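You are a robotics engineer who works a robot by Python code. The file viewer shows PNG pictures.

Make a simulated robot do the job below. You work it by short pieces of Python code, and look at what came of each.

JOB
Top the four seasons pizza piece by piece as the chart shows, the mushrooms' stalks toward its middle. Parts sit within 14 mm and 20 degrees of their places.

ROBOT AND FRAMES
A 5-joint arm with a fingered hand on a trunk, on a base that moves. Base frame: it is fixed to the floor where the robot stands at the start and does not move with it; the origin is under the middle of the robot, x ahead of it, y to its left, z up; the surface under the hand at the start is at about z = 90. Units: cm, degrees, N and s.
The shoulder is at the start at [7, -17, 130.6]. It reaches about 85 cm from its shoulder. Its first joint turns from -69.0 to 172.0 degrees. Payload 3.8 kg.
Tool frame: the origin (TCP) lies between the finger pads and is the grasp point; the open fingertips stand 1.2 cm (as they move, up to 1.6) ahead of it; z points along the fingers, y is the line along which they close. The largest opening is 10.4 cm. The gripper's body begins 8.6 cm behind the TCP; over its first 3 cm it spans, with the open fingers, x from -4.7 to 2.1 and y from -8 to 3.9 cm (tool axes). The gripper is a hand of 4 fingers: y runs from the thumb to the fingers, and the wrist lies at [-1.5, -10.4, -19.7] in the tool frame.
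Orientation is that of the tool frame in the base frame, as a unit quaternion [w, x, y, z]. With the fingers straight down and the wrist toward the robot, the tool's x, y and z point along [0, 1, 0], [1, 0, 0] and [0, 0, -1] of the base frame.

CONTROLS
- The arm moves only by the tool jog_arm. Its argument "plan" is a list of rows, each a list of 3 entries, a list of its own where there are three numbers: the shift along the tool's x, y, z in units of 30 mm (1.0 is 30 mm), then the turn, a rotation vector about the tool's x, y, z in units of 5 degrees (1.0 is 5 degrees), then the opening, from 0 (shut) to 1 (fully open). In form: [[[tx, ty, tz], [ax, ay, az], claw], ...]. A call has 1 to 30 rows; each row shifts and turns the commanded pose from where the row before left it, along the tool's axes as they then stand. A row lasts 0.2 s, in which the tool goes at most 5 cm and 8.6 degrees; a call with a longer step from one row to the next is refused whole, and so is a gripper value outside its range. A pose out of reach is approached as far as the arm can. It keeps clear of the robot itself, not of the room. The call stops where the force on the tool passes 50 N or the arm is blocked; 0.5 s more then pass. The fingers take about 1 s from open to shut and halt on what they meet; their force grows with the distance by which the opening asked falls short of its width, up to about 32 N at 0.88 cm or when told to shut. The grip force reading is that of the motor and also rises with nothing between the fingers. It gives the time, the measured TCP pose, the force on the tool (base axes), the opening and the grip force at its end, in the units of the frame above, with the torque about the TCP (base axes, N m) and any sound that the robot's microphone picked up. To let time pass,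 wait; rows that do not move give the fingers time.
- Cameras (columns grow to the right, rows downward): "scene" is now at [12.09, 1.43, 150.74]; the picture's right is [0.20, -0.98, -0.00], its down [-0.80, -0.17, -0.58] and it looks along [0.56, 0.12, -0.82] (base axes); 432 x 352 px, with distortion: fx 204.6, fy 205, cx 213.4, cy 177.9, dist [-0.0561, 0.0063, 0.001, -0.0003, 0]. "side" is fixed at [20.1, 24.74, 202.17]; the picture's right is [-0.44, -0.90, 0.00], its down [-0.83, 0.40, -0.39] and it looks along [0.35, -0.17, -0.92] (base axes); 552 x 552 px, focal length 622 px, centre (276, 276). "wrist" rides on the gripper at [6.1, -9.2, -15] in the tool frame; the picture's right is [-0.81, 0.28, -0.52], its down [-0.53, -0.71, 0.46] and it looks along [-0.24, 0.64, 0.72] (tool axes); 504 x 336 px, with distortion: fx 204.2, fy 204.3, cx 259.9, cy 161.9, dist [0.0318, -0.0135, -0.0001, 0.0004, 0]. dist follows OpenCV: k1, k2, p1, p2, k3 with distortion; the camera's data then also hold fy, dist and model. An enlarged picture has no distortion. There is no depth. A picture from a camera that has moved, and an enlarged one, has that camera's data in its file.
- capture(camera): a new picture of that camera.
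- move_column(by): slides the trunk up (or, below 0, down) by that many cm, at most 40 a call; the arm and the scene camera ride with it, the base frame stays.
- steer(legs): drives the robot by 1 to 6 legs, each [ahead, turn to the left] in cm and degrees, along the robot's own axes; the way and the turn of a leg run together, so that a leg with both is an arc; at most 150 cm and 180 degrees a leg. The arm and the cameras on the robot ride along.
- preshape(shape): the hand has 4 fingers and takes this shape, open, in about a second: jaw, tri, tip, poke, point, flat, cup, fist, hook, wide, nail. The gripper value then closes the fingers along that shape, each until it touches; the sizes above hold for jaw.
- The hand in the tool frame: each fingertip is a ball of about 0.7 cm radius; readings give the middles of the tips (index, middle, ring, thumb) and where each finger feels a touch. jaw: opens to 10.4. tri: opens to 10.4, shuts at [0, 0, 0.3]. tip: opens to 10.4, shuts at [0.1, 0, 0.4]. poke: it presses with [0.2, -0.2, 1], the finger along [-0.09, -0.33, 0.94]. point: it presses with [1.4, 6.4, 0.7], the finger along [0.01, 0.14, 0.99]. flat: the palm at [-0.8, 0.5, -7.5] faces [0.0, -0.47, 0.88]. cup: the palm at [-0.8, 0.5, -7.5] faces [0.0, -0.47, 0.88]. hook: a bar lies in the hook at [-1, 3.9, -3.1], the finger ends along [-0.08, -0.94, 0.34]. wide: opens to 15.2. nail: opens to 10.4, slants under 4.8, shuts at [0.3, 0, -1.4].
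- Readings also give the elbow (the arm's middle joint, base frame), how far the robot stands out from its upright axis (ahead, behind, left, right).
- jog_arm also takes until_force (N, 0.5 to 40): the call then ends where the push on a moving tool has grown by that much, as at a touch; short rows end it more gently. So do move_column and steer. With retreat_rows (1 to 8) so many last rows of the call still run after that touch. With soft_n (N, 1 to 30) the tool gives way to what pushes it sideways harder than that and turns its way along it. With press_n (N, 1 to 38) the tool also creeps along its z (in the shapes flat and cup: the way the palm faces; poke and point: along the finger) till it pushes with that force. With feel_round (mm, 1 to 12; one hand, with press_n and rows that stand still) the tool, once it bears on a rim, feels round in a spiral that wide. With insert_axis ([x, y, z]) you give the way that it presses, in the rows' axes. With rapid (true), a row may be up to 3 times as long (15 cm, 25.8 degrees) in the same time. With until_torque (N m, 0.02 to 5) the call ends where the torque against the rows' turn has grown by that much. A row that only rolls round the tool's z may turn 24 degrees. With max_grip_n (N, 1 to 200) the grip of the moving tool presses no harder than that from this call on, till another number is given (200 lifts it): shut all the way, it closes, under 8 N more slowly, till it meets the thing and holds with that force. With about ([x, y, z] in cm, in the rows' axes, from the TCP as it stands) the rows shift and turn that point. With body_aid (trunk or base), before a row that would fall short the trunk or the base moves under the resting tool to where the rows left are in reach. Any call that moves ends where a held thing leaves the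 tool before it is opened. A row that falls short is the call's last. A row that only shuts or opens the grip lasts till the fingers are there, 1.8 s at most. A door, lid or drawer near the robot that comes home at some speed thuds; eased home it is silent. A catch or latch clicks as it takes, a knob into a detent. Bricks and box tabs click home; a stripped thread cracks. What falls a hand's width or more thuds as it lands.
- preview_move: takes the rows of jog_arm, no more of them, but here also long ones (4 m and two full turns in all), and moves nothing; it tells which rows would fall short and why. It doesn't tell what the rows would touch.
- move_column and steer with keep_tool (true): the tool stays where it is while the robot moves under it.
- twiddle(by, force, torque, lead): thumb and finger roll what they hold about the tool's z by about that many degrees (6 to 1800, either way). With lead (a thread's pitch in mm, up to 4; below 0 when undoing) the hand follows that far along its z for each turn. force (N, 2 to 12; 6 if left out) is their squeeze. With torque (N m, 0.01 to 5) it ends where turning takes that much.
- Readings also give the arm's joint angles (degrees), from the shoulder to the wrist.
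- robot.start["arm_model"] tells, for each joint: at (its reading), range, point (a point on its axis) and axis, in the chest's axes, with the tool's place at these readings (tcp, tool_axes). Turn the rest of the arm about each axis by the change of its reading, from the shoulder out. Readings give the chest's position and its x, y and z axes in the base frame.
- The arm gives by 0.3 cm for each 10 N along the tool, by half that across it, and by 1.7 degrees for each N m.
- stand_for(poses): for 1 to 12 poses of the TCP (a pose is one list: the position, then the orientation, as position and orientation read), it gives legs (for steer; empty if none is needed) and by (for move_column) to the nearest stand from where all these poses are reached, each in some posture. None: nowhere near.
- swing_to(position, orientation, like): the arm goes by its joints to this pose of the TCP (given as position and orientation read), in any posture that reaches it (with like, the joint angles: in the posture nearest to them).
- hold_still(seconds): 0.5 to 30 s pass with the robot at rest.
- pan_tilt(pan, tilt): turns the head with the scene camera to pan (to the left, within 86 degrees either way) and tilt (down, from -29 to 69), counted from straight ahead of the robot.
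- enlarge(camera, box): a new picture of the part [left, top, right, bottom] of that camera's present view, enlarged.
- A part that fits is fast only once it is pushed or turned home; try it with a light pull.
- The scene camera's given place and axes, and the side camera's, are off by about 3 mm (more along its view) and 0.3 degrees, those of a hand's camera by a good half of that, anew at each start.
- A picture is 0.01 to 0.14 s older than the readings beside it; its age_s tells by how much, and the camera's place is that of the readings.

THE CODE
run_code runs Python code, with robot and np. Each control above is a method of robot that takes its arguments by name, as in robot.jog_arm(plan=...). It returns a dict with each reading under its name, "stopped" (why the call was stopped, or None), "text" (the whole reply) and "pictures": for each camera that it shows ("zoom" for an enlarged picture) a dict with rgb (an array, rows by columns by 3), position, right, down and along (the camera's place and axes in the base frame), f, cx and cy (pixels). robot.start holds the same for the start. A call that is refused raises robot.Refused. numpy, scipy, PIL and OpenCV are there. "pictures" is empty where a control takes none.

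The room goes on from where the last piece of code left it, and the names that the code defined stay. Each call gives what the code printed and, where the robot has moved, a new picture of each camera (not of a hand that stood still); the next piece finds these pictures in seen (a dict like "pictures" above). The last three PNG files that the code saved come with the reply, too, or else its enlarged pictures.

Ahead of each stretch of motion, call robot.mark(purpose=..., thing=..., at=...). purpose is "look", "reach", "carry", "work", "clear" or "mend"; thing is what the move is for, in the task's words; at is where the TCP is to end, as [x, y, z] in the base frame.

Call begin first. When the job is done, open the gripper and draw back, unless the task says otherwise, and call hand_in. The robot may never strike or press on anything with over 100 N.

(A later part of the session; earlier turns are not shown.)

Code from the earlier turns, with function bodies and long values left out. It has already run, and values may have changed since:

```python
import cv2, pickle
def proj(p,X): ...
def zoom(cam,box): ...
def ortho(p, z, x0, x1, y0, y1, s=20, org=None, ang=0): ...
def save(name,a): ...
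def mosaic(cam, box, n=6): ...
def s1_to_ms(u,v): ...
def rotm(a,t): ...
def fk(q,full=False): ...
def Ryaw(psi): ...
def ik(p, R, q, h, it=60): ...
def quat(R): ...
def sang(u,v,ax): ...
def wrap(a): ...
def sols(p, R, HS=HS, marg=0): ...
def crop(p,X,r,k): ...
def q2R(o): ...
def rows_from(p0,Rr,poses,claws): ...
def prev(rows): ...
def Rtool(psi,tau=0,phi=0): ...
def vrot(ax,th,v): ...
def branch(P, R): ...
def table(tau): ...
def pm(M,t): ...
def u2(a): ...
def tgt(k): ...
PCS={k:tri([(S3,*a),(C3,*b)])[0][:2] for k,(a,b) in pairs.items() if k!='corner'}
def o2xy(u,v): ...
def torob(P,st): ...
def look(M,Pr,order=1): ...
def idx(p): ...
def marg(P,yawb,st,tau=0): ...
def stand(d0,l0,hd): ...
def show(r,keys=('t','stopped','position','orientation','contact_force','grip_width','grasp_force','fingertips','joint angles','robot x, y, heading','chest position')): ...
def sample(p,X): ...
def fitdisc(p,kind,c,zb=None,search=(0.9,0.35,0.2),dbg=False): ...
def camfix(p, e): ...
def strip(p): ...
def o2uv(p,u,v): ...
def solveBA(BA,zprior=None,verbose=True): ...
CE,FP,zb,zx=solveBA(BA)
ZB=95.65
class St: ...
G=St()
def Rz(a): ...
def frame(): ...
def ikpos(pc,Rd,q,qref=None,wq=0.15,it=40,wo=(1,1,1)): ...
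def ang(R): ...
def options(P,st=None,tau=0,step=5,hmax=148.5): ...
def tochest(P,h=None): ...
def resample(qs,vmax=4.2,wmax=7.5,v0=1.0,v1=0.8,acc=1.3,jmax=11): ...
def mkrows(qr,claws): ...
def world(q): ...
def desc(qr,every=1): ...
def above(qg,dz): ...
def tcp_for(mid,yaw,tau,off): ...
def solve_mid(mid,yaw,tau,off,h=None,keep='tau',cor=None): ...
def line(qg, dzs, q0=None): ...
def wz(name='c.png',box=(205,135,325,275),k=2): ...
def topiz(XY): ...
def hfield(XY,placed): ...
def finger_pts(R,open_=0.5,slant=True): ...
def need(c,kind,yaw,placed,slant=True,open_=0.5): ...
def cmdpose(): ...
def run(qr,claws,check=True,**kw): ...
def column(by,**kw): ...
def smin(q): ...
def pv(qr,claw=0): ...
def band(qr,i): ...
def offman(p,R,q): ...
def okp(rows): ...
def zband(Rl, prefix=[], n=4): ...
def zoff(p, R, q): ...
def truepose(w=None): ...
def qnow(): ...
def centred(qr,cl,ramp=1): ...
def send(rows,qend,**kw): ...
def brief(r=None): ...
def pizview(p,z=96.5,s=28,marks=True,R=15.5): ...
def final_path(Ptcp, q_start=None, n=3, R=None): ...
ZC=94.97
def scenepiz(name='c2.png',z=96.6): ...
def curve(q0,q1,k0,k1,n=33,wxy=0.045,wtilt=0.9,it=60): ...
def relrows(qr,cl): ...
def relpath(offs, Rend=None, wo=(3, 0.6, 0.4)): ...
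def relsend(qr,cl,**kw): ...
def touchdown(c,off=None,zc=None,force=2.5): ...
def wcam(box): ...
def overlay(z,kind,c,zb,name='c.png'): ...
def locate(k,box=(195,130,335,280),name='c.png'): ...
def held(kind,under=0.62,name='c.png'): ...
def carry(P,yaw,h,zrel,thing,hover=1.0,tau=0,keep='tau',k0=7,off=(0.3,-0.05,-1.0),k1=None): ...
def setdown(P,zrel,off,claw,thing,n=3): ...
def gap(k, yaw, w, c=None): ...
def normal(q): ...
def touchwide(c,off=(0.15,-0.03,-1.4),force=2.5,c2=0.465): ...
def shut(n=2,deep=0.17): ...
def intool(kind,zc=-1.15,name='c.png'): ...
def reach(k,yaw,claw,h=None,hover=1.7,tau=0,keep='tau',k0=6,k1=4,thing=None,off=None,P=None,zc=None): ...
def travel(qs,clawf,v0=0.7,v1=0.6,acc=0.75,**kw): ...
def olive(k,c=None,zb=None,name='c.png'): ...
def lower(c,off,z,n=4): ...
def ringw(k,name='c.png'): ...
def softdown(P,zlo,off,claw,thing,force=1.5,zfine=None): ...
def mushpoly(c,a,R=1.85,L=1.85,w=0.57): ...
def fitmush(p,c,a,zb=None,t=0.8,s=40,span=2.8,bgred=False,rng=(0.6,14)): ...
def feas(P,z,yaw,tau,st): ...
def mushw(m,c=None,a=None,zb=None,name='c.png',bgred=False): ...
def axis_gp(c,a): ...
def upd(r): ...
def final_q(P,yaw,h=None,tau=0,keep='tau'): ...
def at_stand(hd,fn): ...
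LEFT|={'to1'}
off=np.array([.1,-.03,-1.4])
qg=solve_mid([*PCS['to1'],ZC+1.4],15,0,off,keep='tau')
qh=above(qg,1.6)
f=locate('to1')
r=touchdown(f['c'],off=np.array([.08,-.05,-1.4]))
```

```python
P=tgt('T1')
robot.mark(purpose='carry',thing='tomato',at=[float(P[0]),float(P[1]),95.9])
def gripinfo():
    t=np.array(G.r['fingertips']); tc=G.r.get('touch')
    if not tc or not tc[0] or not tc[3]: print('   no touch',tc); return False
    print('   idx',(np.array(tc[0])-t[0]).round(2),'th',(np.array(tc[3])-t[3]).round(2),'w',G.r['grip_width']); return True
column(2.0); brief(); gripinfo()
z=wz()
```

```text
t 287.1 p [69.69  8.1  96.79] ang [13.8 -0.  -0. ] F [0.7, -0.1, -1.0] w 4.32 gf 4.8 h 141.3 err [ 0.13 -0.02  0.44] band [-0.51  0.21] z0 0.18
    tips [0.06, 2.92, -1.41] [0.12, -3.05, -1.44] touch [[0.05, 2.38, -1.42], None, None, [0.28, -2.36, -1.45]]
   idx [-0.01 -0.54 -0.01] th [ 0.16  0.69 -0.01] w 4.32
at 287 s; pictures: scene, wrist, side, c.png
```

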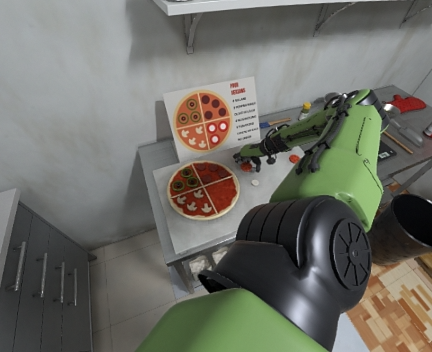

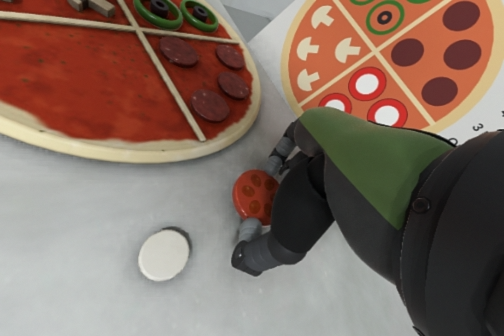

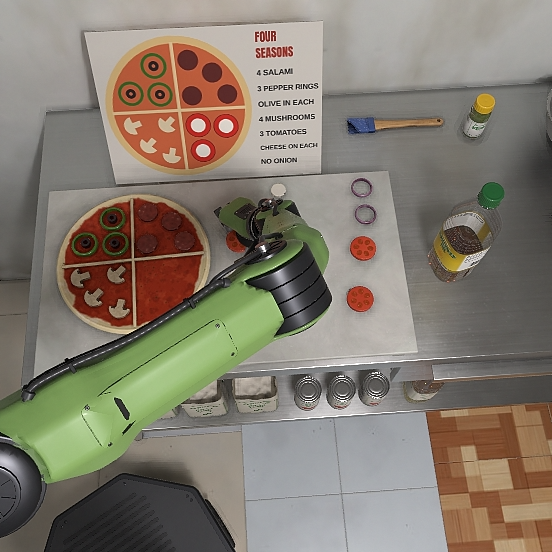

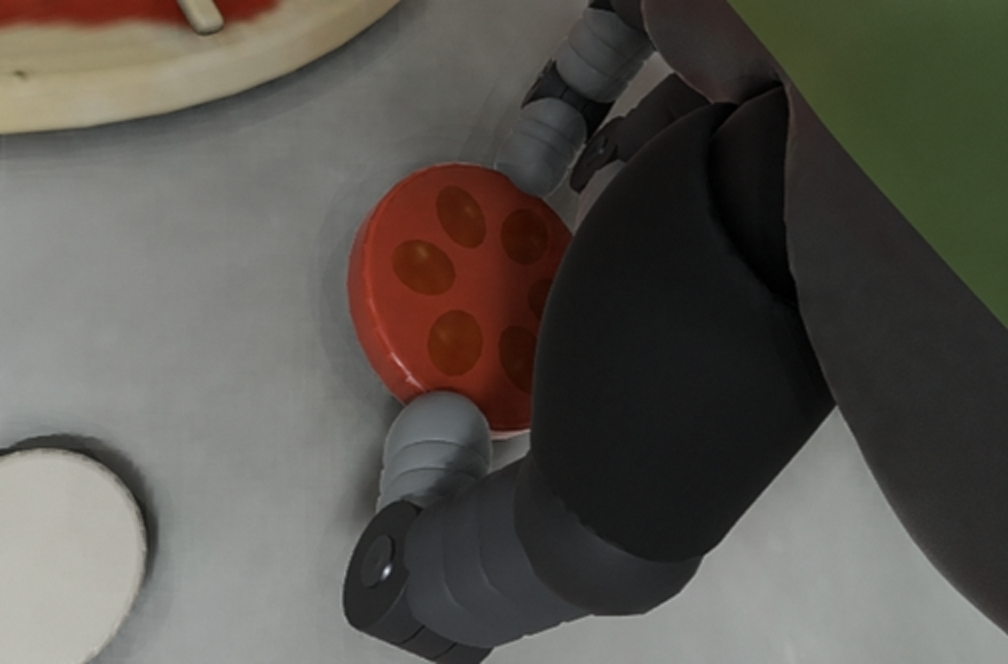

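```python
za=z['rgb'].copy()
print(G.r['fingertips'])
upd(robot.hold_still(seconds=1.5)); brief(); gripinfo(); print(G.r['fingertips'])
z=wz()
def redc(im):
    im=im.astype(float); m=(im[...,0]-im[...,1])>45; yy,xx=np.nonzero(m[60:230,160:300]); return xx.mean(),yy.mean(),m[60:230,160:300].sum()
print(redc(za),redc(z['rgb']))
Q=intool('to',zc=-1.1,name='c2.png')
offt=np.array([.15,.03,-1.1])
qg=solve_mid([*P,95.85+1.1],25,0,offt,h=139.2,keep='both'); print(qg.round(1),ang(world(qg)[1]),world(qg)[0])
qs=curve(qnow(),qg,1.5,0)
for q in qs[::12]:
    p,R=world(q); print(p.round(1),ang(R),q.round(0))
```

```text
[[0.06, 2.92, -1.41], [-0.97, -0.33, -5.68], [-2.51, -0.67, -6.33], [0.12, -3.05, -1.44]]
t 288.6 p [69.72  8.13 96.86] ang [13.8 -0.1 -0.1] F [0.6, 0.1, 0.3] w 4.32 gf 4.9 h 141.3 err [ 0.13 -0.02  0.44] band [-0.51  0.21] z0 0.11
    tips [0.06, 2.92, -1.41] [0.12, -3.05, -1.44] touch [[0.12, 2.37, -1.49], None, None, [0.21, -2.34, -1.46]]
   idx [ 0.06 -0.55 -0.08] th [ 0.09  0.71 -0.02] w 4.32
[[0.06, 2.92, -1.41], [-0.93, -0.32, -5.68], [-2.5, -0.56, -6.41], [0.12, -3.05, -1.44]]
(np.float64(57.03233671243424), np.float64(80.72321313999744), np.int64(7793)) (np.float64(56.62656739811912), np.float64(80.98262800417973), np.int64(7656))
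   in tool [ 0.28  0.   -1.1 ] if mid-pinch [ 0.32 -0.06 -1.2 ] dr -0.06 41
[-53.2  94.3 104.7  -5.9  80.5] [24.9 -1.2 -0. ] [71.00367482 25.44469648 97.91853172]
   path {'tilt': 3.7, 'len': 17.9, 'D': 17.4, 'dmax': 61.5, 'zmax': 97.9}
[69.7  8.1 97. ] [13.8 -0.1 -0.1] [-53.  88.  73.  20.  83.]
[70.   8.4 97.3] [14.5  0.5 -0. ] [-53.  88.  73.  21.  84.]
[70.1  9.1 97.6] [15.7  1.6  0.1] [-54.  89.  73.  22.  84.]
[70.2 10.1 97.8] [17.2  2.9  0.3] [-54.  90.  74.  23.  85.]
[70.5 11.4 97.8] [18.7  3.6  0.4] [-54.  91.  76.  23.  85.]
[70.9 13.1 97.9] [20.1  3.6  0.4] [-54.  92.  78.  21.  84.]
[71.4 15.  97.9] [21.4  3.2  0.3] [-54.  93.  82.  18.  84.]
[71.8 17.2 97.9] [22.5  2.5  0.1] [-54.  93.  87.  14.  84.]
[72.  19.6 97.9] [23.3  1.7 -0.1] [-53.  94.  91.   9.  83.]
[71.9 21.8 97.8] [24.   0.7 -0.1] [-53.  94.  96.   4.  82.]
[71.5 23.8 97.9] [24.6 -0.3 -0.1] [-53.  94. 101.  -2.  81.]
at 289 s; pictures: scene, wrist, side, c.png, c2.png
```

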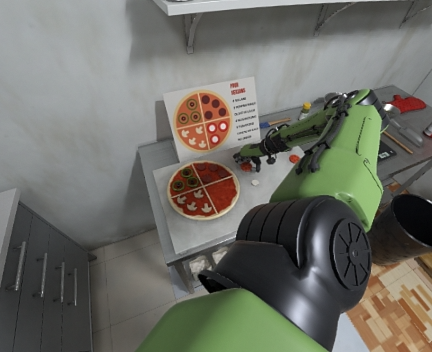

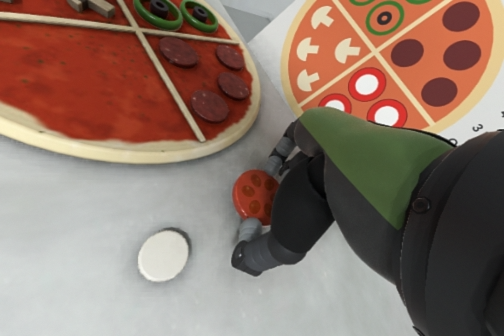

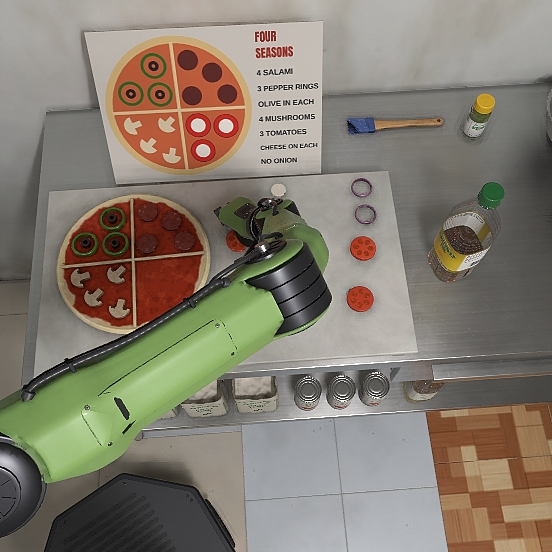

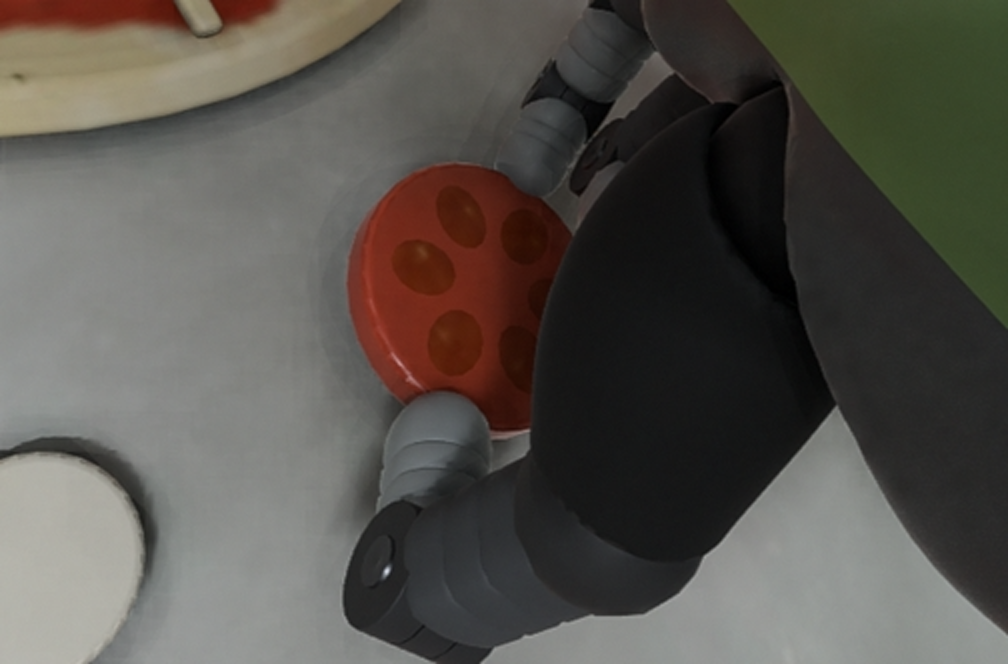

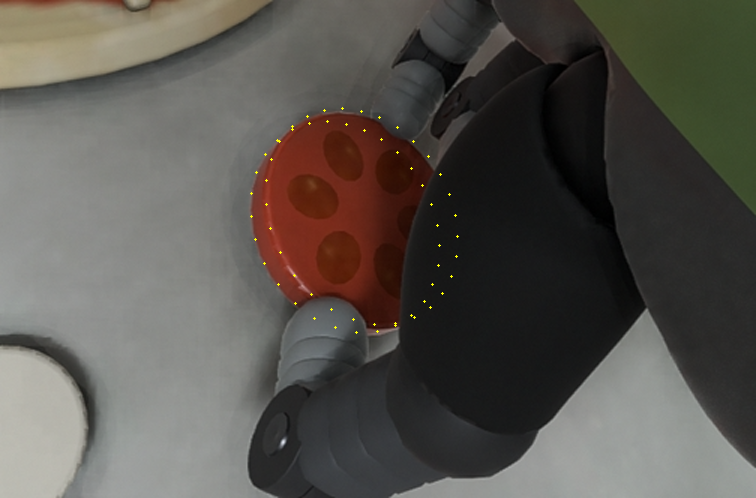

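```python
offt=np.array([.25,.03,-1.1])
qg=solve_mid([*P,95.85+1.1],25,0,offt,h=139.2,keep='both'); G.qg=qg
r=travel(curve(qnow(),qg,1.5,0),0); brief(); ok=gripinfo()
if ok:
    Q=intool('to',zc=-1.1); print('piece over',(G.p+G.R@offt)[:2]-P)
```

```text
path {'tilt': 3.7, 'len': 17.8, 'D': 17.3, 'dmax': 61.5, 'zmax': 97.9}
   fell short: row 6 (row 6: the arm can't take that pose from this posture; short by 1.9 cm and 1.0 degrees)
t 291.8 p [71.15 25.39 97.86] ang [25.3 -1.5  0.2] F [0.6, -0.3, -0.1] w 4.32 gf 4.6 h 141.3 err [ 0.1   0.04 -0.07] band [-0.21  0.27] z0 0.17
    tips [0.06, 2.92, -1.41] [0.12, -3.05, -1.44] touch [[0.12, 2.48, -1.34], None, None, [0.2, -2.39, -1.41]]
   idx [ 0.06 -0.44  0.07] th [0.08 0.66 0.03] w 4.32
   in tool [ 0.32  0.09 -1.11] if mid-pinch [ 0.42 -0.06 -1.34] dr -0.12 19
piece over [0.10143636 0.04586724]
at 292 s; pictures: scene, wrist, side, c.png
```

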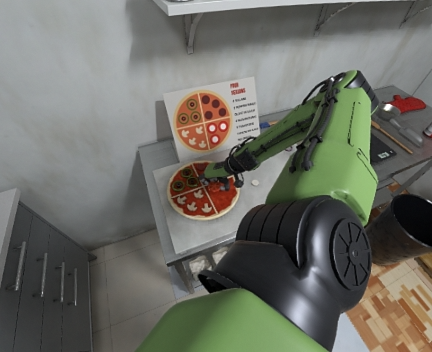

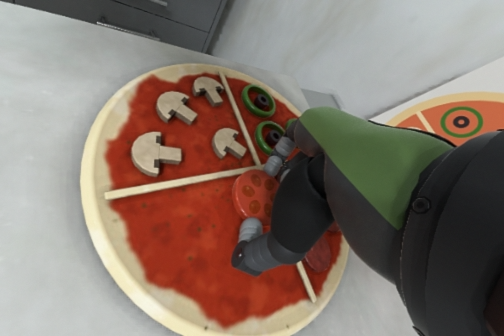

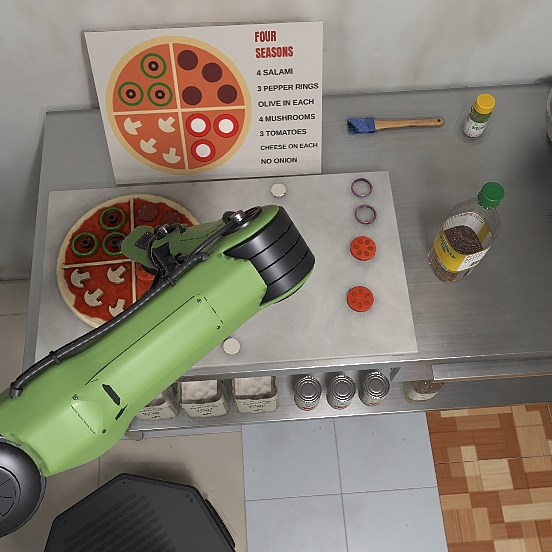

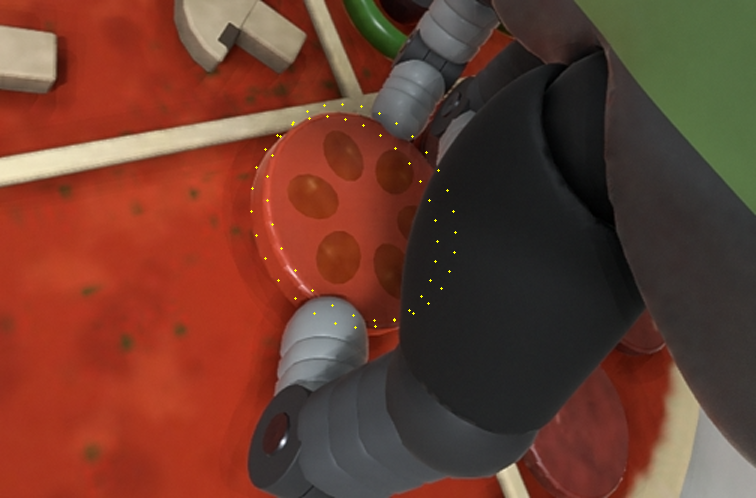

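```python
def trunkdown(zrel,claw,thing,P=None,off=None):
    column(zrel-G.p[2]); print('down',G.p.round(2),ang(G.R),G.r['contact_force'],G.r['grip_width'],G.r['stopped']); gripinfo()
    robot.mark(purpose='clear',thing=thing,at=[float(x) for x in G.p])
    upd(robot.jog_arm(plan=[[[0,0,0],[0,0,0],claw]])); G.claw=claw; brief()
trunkdown(95.92,0.48,'tomato')
LEFT-={'to1'}
z=wz(box=(180,120,330,290),k=1.5)
```

```text
down [71.02 25.52 96.04] [25.3 -1.4  0. ] [0.4, 0.2, 0.1] 4.32 None
   idx [ 0.1  -0.45 -0.03] th [0.1  0.68 0.05] w 4.32
t 293.9 p [71.07 25.43 96.05] ang [25.2 -1.4  0.2] F [0.3, 0.2, -0.7] w 4.99 gf 0.0 h 139.3 err [ 0.1   0.04 -0.07] band [-0.21  0.27] z0 -0.01
    tips [0.1, 3.21, -1.31] [0.09, -3.35, -1.3] touch None
at 294 s; pictures: scene, wrist, side, c.png
```

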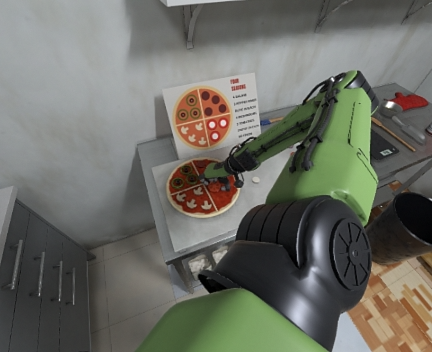

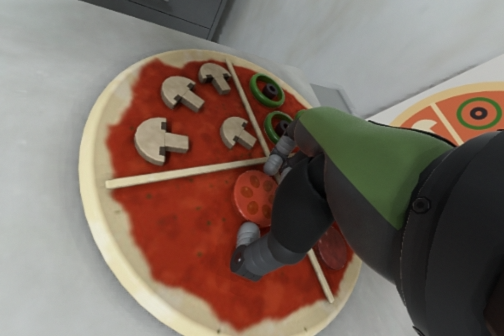

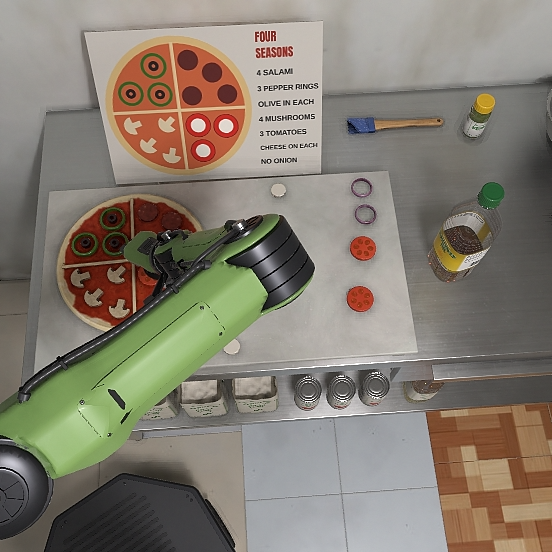

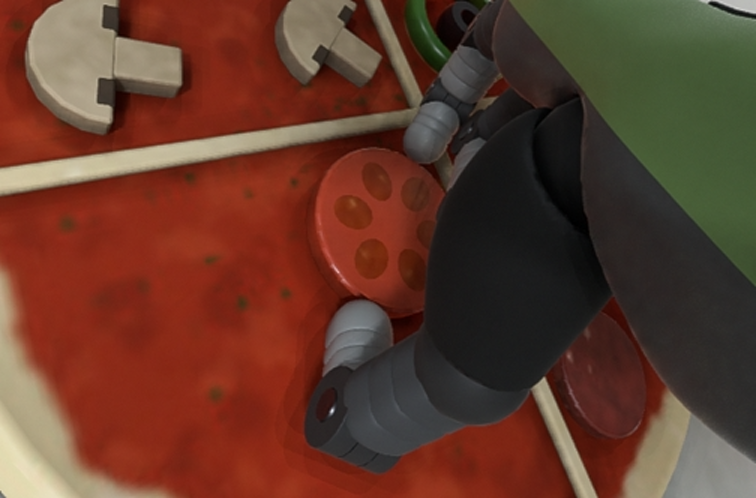

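```python
reach('to3',0,0.48,h=142.3,thing='tomato',off=[.1,-.05,-1.4],k0=7,k1=4)
f=locate('to3')
p=scenepiz(z=97.05)
```

```text
goal to3 [-51.  68.  37.  46.  76.] [-1.4 -0.  -0. ]
   path {'tilt': 9.6, 'len': 41.4, 'D': 38.6, 'dmax': 58.3, 'zmax': 100.3}
t 299.1 p [49.91 -6.99 96.6 ] ang [0.1 2.3 0.8] F [0.0, -0.1, -0.6] w 4.98 gf 0.0 h 142.3 err [-0.07 -0.12 -0.04] band [-0.36 -0.06] z0 0.24
    tips [0.1, 3.21, -1.31] [0.04, -3.29, -1.29] touch None
seen to3 [-0.02 -0.05] dr -0.02 n 49 in tool [0.13 0.03 0.95]
at 299 s; pictures: scene, wrist, side, c.png, c2.png
```

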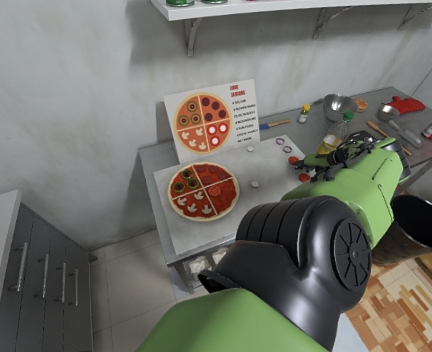

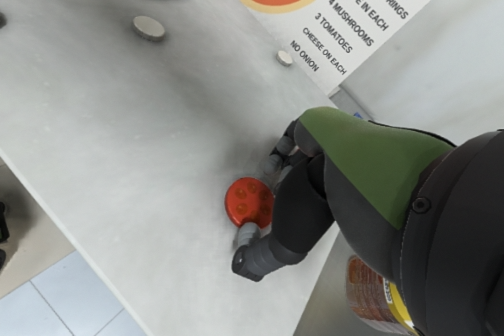

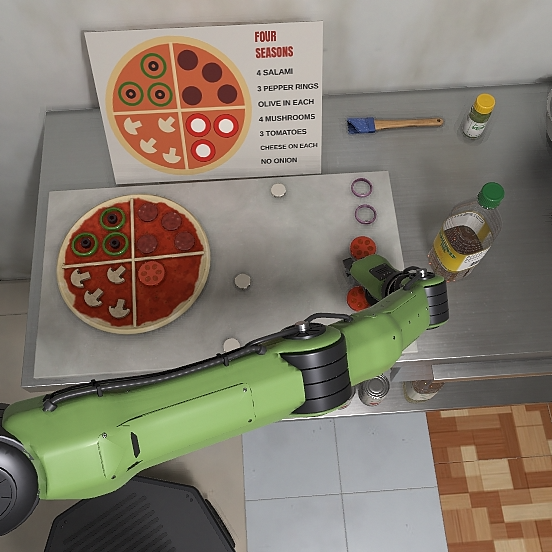

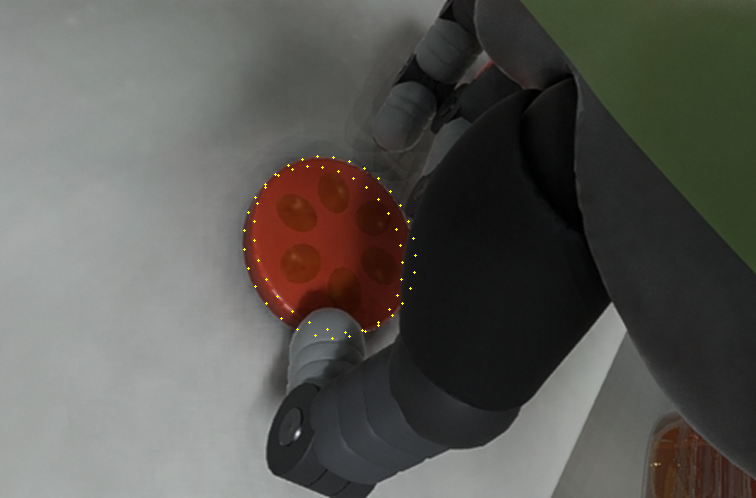

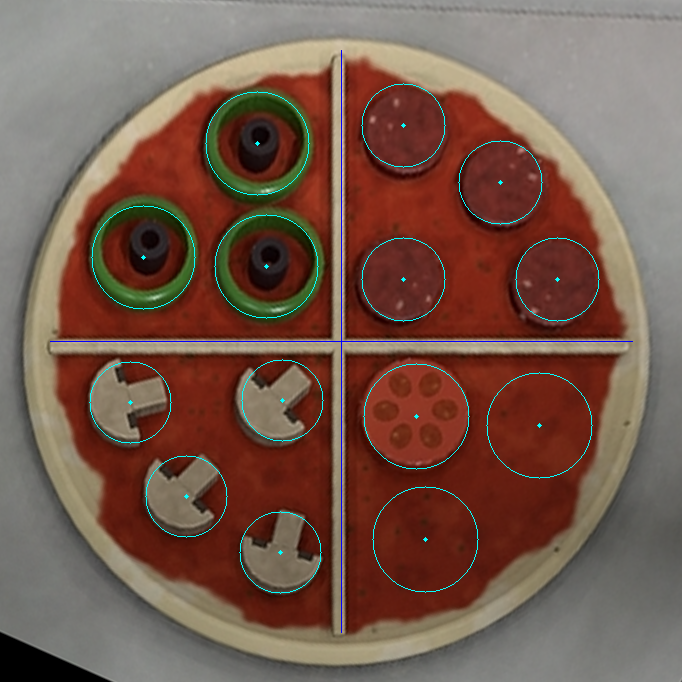

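```python
r=touchdown(f['c'],off=np.array([.06,-.04,-1.4]))
assert r['stopped'] and G.p[2]<ZC+.3
shut(5,deep=0.22); gripinfo()
P=tgt('T2')
if G.r['contact_force'][2]>1.5 and 4.1<G.r['grip_width']<4.6:
    robot.mark(purpose='carry',thing='tomato',at=[float(P[0]),float(P[1]),95.9])
    column(2.0); brief(); gripinfo()
    Q=intool('to',zc=-1.1)
```

```text
touch at [49.97 -6.72 95.14] piece in tool [-0.09 -0.05 -0.81] [-1.3  0.9 -0.1] [-0.7, 0.9, 1.3] [[0.41, 2.92, -0.51], None, None, [-0.43, -2.76, -0.53]] stopped in row 6: th []
t 301.8 p [50.07 -6.84 94.93] ang [-1.3  0.2 -0.1] F [0.4, 0.5, 3.4] w 4.46 gf 5.1 h 142.3 err [0.01 0.16 0.44] band [-0.36 -0.06] z0 0.06
    tips [0.07, 2.98, -1.43] [0.12, -3.02, -1.54] touch [[0.22, 2.69, -1.02], None, None, [-0.12, -2.35, -1.2]]
   idx [ 0.15 -0.29  0.41] th [-0.24  0.67  0.34] w 4.46
t 302.8 p [49.94 -6.78 96.82] ang [-1.3  0.2 -0.1] F [-1.3, -0.3, 0.3] w 4.39 gf 5.5 h 144.2 err [0.01 0.16 0.44] band [-0.36 -0.06] z0 0.02
    tips [0.07, 2.98, -1.43] [0.06, -2.9, -1.5] touch [[-0.02, 2.52, -1.39], None, None, [-0.02, -2.3, -1.29]]
   idx [-0.09 -0.46  0.04] th [-0.08  0.6   0.21] w 4.39
   in tool [-0.    0.06 -1.1 ] if mid-pinch [ 0.01  0.04 -1.13] dr -0.06 36
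at 303 s; pictures: scene, wrist, side, c.png
```

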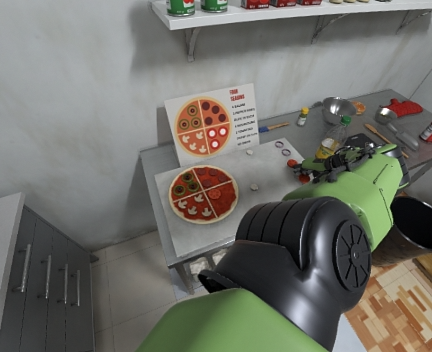

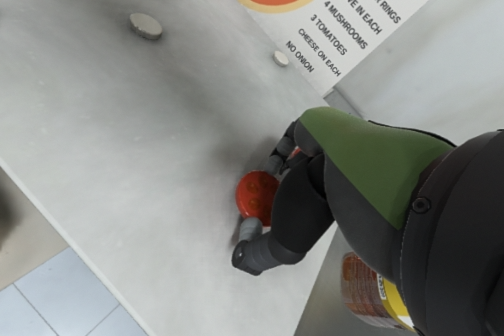

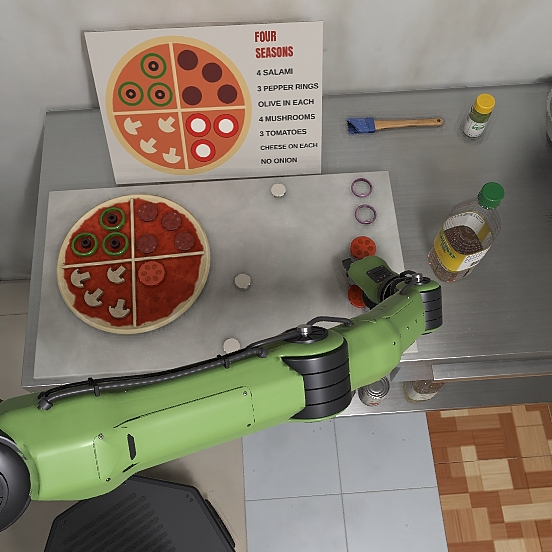

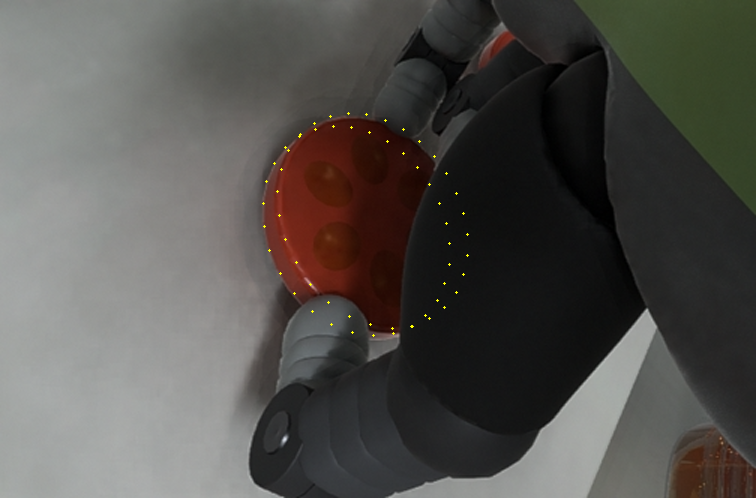

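```python
LEFT-={'to3'}
def flatcarry(P,yaw,tau,zrel,off,hrel,k0=1.5,keep='both'):
    qg=solve_mid([*P,zrel-off[2]],yaw,tau,np.array(off),h=hrel,keep=keep); G.qg=qg
    print('goal',qg.round(0),ang(world(qg)[1]),world(qg)[0].round(2))
    qs=curve(qnow(),qg,k0,0); W=np.array([world(q)[0] for q in qs]); print('   zs',W[::16,2].round(1))
    r=travel(qs,0); brief(); ok=gripinfo()
    print('   piece over',((G.p+G.R@off)[:2]-P).round(2)); return ok
offt=np.array([.05,.05,-1.1])
ok=flatcarry(P,10,0,95.9,offt,142.35,k0=2)
if ok: z=wz()
```

```text
goal [-53.  85.  99.  -6.  85.] [10.3  1.9  0. ] [68.62 20.44 97.77]
   path {'tilt': 6.2, 'len': 34.6, 'D': 33.0, 'dmax': 57.5, 'zmax': 97.9}
   zs [96.8 97.4 97.8 97.9 97.9 97.9 97.8 97.7 97.8]
t 304.6 p [57.95  0.75 97.99] ang [10.6  6.3  1.3] F [-0.7, 0.1, -0.2] w 2.92 gf 0.1 h 144.2 err [-10.67 -19.69   0.22] band [-0.09  0.27] z0 0.22
    tips [0.19, 2.06, -1.46] [0.19, -2.27, -1.45] touch None
    !! stopped in row 7 the held thing left the tool; the commanded pose is now the measured one
   no touch None
   piece over [-10.63 -19.77]
at 305 s; pictures: scene, wrist, side
```

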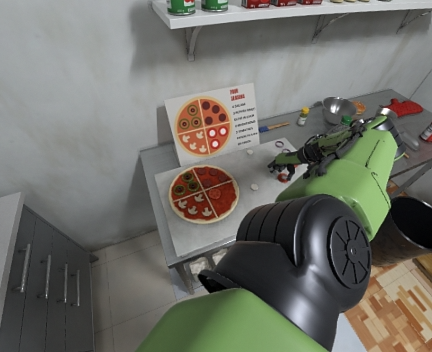

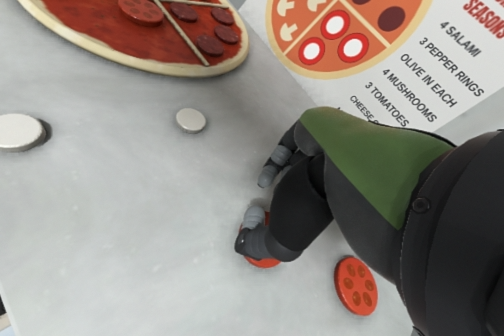

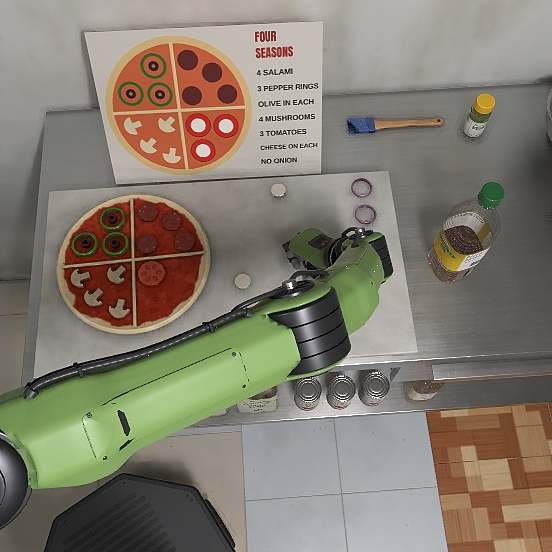

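```python
LEFT|={'to3'}
print(G.r['text'][:1500])
z=wcam((200,170,320,290)); a=z['rgb']
import os,glob
print(os.getcwd(), len(glob.glob('*.png')), sorted(glob.glob('*.png'))[:20])
z2=zoom('wrist',(240,140,310,210)); 
s0=robot.start['pictures']['wrist']['rgb']
save('c.png',np.hstack([cv2.resize(a,(756,504)),cv2.resize(z2['rgb'],(756,504))]))
save('c2.png',cv2.resize(s0[90:300,170:400],None,fx=4,fy=4,interpolation=cv2.INTER_CUBIC))
for L in G.log[:8]: print(L['t'],L['grip_width'],L['fingertips'])
```

```text
t: 304.6
position: [57.78, 0.71, 98.03]
orientation: [-0.05, 0.639, 0.767, 0.027]
contact_force: [-0.7, 0.1, -0.2]
moment: [-0.01, -0.03, 0.03]
grip_width: 2.92
grasp_force: 0.1
shape: nail
fingertips: [[0.19, 2.06, -1.46], [-0.87, -0.32, -4.82], [-2.52, -0.71, -5.69], [0.19, -2.27, -1.45]]
joint angles: [-55.8, 77.3, 0.0, 53.5, 0.0, 42.8, 79.4]
elbow: [37.62, 12.62, 137.89]
joints allow a turn about the tool's z of: [0.0, 0.0]
trunk travel left (down, up): [-89.5, 4.5]
robot x, y, heading: [27.76, 61.76, 8.6]
stands out: [27.2, 27.2, 30.9, 74.0]
chest position: [27.8, 61.87, 144.22]
chest axes: [[0.9888, 0.1491, 0.0013], [-0.1491, 0.9888, 0.0008], [-0.0012, -0.001, 1.0]]
head pan, tilt: [-52.1, 51.9]
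stopped in row 7: the held thing left the tool; the commanded pose is now the measured one
/workdir/runs/start0 6 ['c.png', 'c2.png', 'c3.png', 'chart.png', 'o1.png', 'o2.png']
14.9 10.41 [[0.01, 5.79, 0.19], [-0.89, -0.43, -4.71], [-2.51, -0.79, -5.5], [-0.05, -6.03, 0.16]]
18.4 4.81 [[0.15, 3.08, -1.4], [-0.89, -0.43, -4.71], [-2.51, -0.79, -5.5], [0.11, -3.15, -1.42]]
22.4 4.75 [[0.15, 3.08, -1.4], [-0.89, -0.43, -4.71], [-2.51, -0.79, -5.5], [0.11, -3.15, -1.42]]
24.4 3.41 [[0.26, 2.38, -1.35], [-0.9, -0.27, -5.67], [-2.49, -0.58, -6.41], [0.17, -2.55, -1.5]]
24.4 3.41 [[0.26, 2.38, -1.35], [-0.9, -0.27, -5.67], [-2.49, -0.58, -6.41], [0.17, -2.55, -1.5]]
26.0 3.31 [[0.22, 2.31, -1.36], [-0.9, -0.27, -5.67], [-2.52, -0.56, -6.37], [0.17, -2.55, -1.5]]
26.0 3.31 [[0.22, 2.31, -1.36], [-0.9, -0.27, -5.67], [-2.52, -0.56, -6.37], [0.17, -2.55, -1.5]]
29.0 3.25 [[0.22, 2.31, -1.36], [-0.9, -0.27, -5.67], [-2.52, -0.56, -6.37], [0.17, -2.55, -1.5]]
at 305 s; pictures: c.png, c2.png
```

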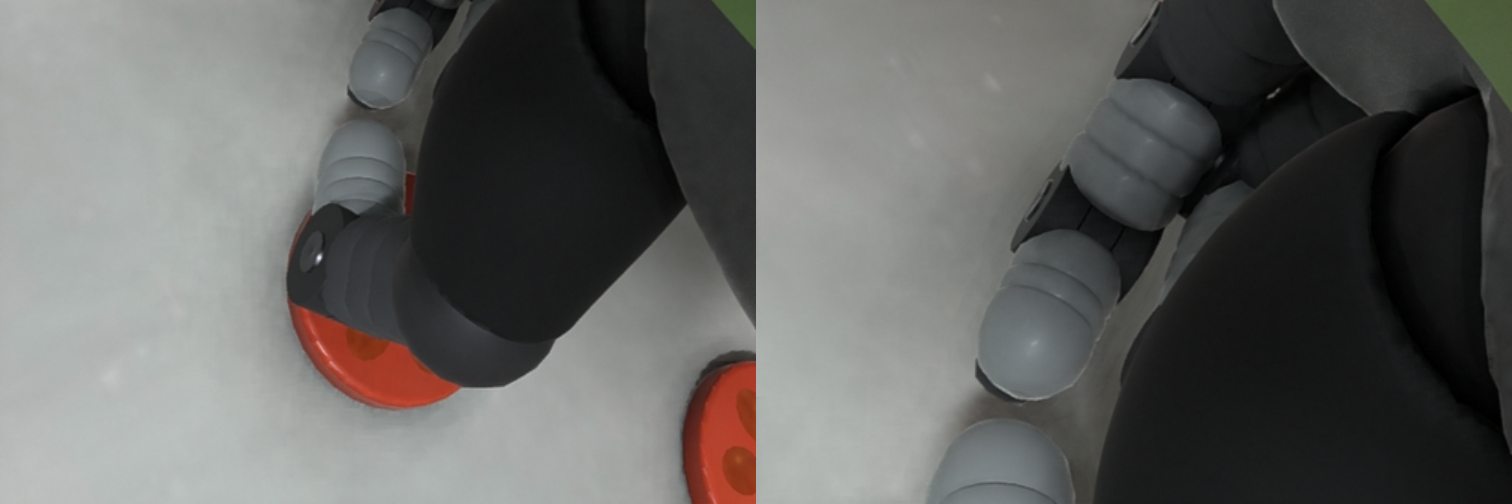

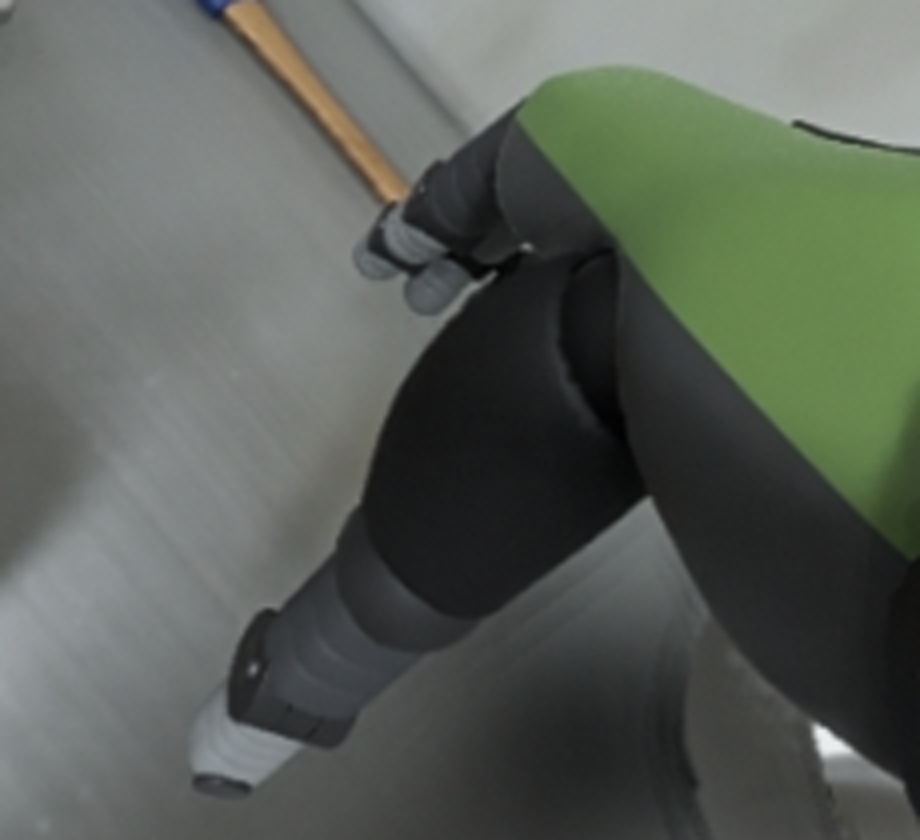

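```python
z=wcam((200,170,320,290))
H,W=z['rgb'].shape[:2]
u,v=378/756*W,285/504*H
d=z['along']+z['right']*((u-z['cx'])/z['f'])+z['down']*((v-z['cy'])/z['f'])
c0=z['position']+d*(96.0-z['position'][2])/d[2]; print(c0)
im=z['rgb'].astype(float); m=((im[...,0]-im[...,1])>45).astype(np.uint8); m[:,int(W*.75):]=0
cn=max(cv2.findContours(m,cv2.RETR_EXTERNAL,cv2.CHAIN_APPROX_NONE)[0],key=len)[:,0]
f=fitdisc(z,'to',c0[:2],search=(0.6,0.3,0.15)); print(f); overlay(z,'to',f and f['c'],ZB)
ps=robot.capture(camera='scene')['pictures']['scene']; uv=proj(ps,[*c0[:2],ZB])[0]
zs=camfix(zoom('scene',list(np.r_[uv-[25,20],uv+[25,20]])),CE['scene']); f2=fitdisc(zs,'to',c0[:2],search=(0.6,0.3,0.15)); print(f2); overlay(zs,'to',f2 and f2['c'],ZB,'c2.png')
print([(int(round(y)),round(float(h),1),q.round(0).tolist()[3],gap('to3',y,4.9,c0[:2])[0]) for y,h,q in options([*c0[:2],ZC],step=5)])
```

```text
[56.42389314 -1.54211567 96.        ]
{'c': array([56.74770912, -1.90836634]), 'dr': np.float64(-0.0006602744338276468), 'n': 28, 'z': 96.0, 'uv': array([265.120737  , 185.74658298])}
{'c': array([56.86474212, -1.88202331]), 'dr': np.float64(-0.03882719558341895), 'n': 56, 'z': 96.0, 'uv': array([207.76849718, 174.33095877])}
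[(-51, 146.3, -20.0, 3.66), (-46, 147.3, -15.0, 3.99), (-41, 148.0, -10.0, 4.35), (-36, 148.4, -5.0, 4.73), (-31, 148.4, 0.0, 5.14), (-26, 148.3, 5.0, 5.56), (-21, 147.9, 10.0, 5.98), (-16, 147.3, 15.0, 6.41), (-11, 146.6, 20.0, 6.81), (-6, 145.8, 25.0, 7.17), (-1, 144.9, 29.0, 7.49), (4, 143.9, 34.0, 7.77), (9, 142.9, 39.0, 8.04), (14, 141.8, 43.0, 8.11), (19, 140.6, 48.0, 7.84), (24, 139.4, 52.0, 7.57), (29, 138.1, 57.0, 7.27), (34, 136.8, 62.0, 6.92), (39, 135.5, 66.0, 6.53), (44, 134.1, 70.0, 6.1), (49, 132.8, 75.0, 5.67), (54, 131.4, 79.0, 5.25)]
at 305 s; pictures: c.png, c2.png
```

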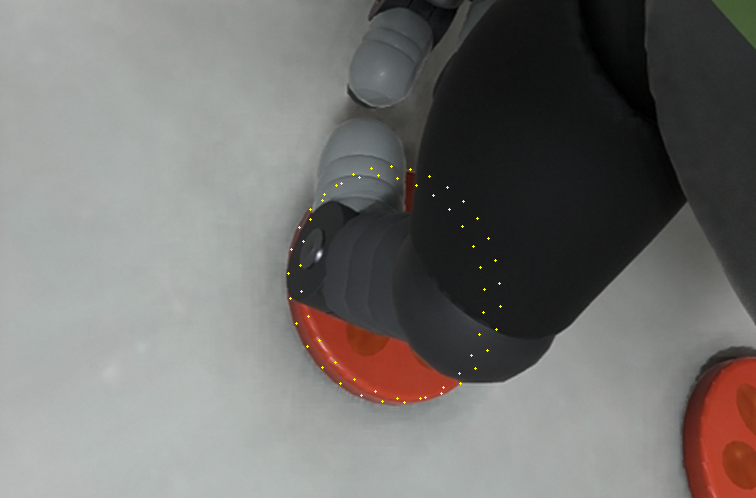

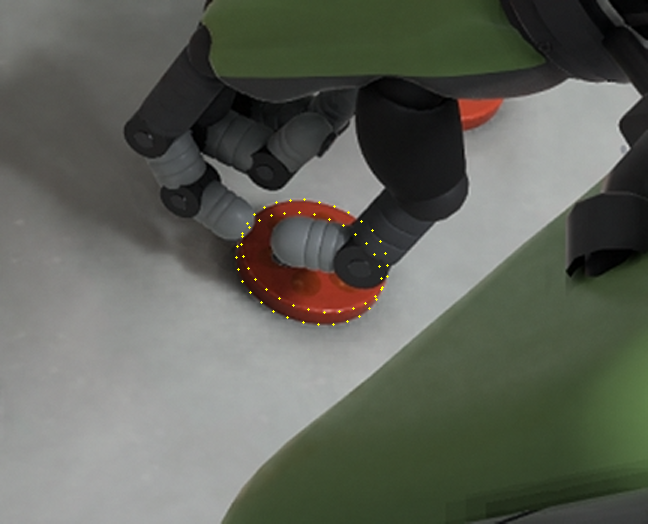

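```python
PCS['to3']=np.array([56.8,-1.9])
robot.mark(purpose='mend',thing='tomato',at=[56.8,-1.9,95.0])
off=np.array([.1,-.05,-1.4])
qg=solve_mid([*PCS['to3'],ZC+1.4],3,0,off,keep='tau'); G.qg=qg; qh=above(qg,1.6); print(qg.round(1),ang(world(qg)[1]),ang(world(qh)[1]))
r=travel(curve(qnow(),qh,0,1.0),0.47); G.claw=0.47; brief()
f=locate('to3')
```

```text
[-51.4  71.   53.6  30.3  78.7] [-1.1 -0.  -0. ] [0.6 2.8 1.4]
   path {'tilt': 6.5, 'len': 3.6, 'D': 3.0, 'dmax': 53.5, 'zmax': 98.2}
t 306.8 p [56.87 -1.75 96.34] ang [0.7 2.7 1.5] F [-0.9, -1.0, -0.6] w 4.93 gf 0.0 h 144.2 err [ 0.03  0.25 -0.24] band [-0.69  0.21] z0 0.03
    tips [0.11, 3.16, -1.33] [0.12, -3.24, -1.43] touch None
seen to3 [-0.   0.1] dr -0.04 n 41 in tool [-0.08 -0.06  0.68]
at 307 s; pictures: scene, wrist, side, c.png
```

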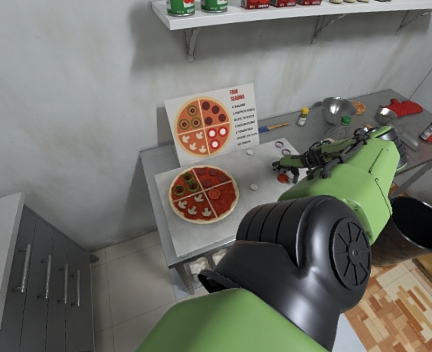

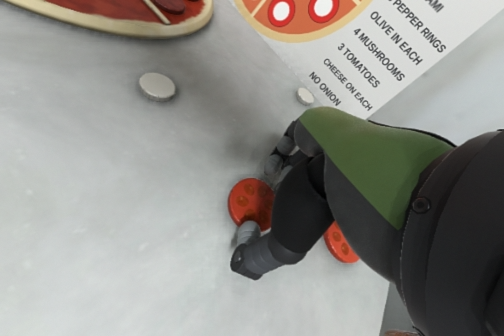

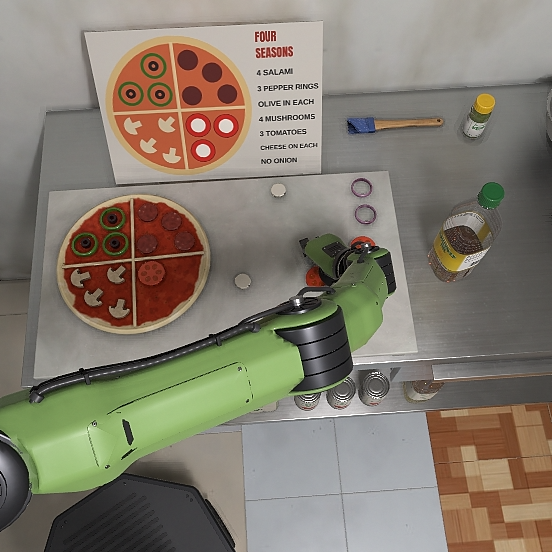

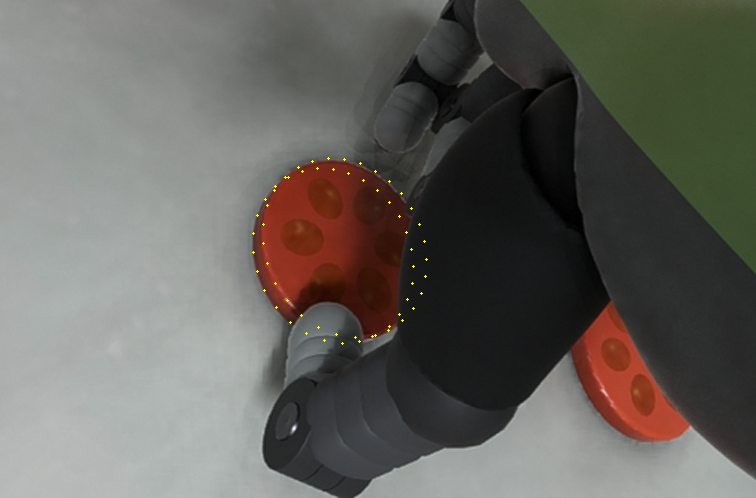

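```python
r=touchdown(f['c'],off=np.array([.16,-.04,-1.4]))
assert r['stopped'] and G.p[2]<ZC+.3
shut(5,deep=0.42); gripinfo()
z=wz()
```

```text
touch at [56.76 -2.15 95.14] piece in tool [ 0.36  0.03 -0.81] [-0.9  0.3  0.1] [0.0, 0.1, 0.4] None stopped in row 7: th []
t 309.6 p [56.97 -2.13 94.97] ang [-2.  -0.5  0.2] F [-0.6, 0.1, 8.7] w 4.45 gf 4.6 h 144.2 err [-0.07 -0.19  0.65] band [-0.69  0.21] z0 -0.16
    tips [0.06, 3.0, -1.52] [0.23, -3.03, -1.47] touch [[0.35, 2.51, -1.25], None, None, [-0.06, -2.42, -0.94]]
   idx [ 0.29 -0.49  0.27] th [-0.29  0.61  0.53] w 4.45
at 310 s; pictures: scene, wrist, side, c.png
```

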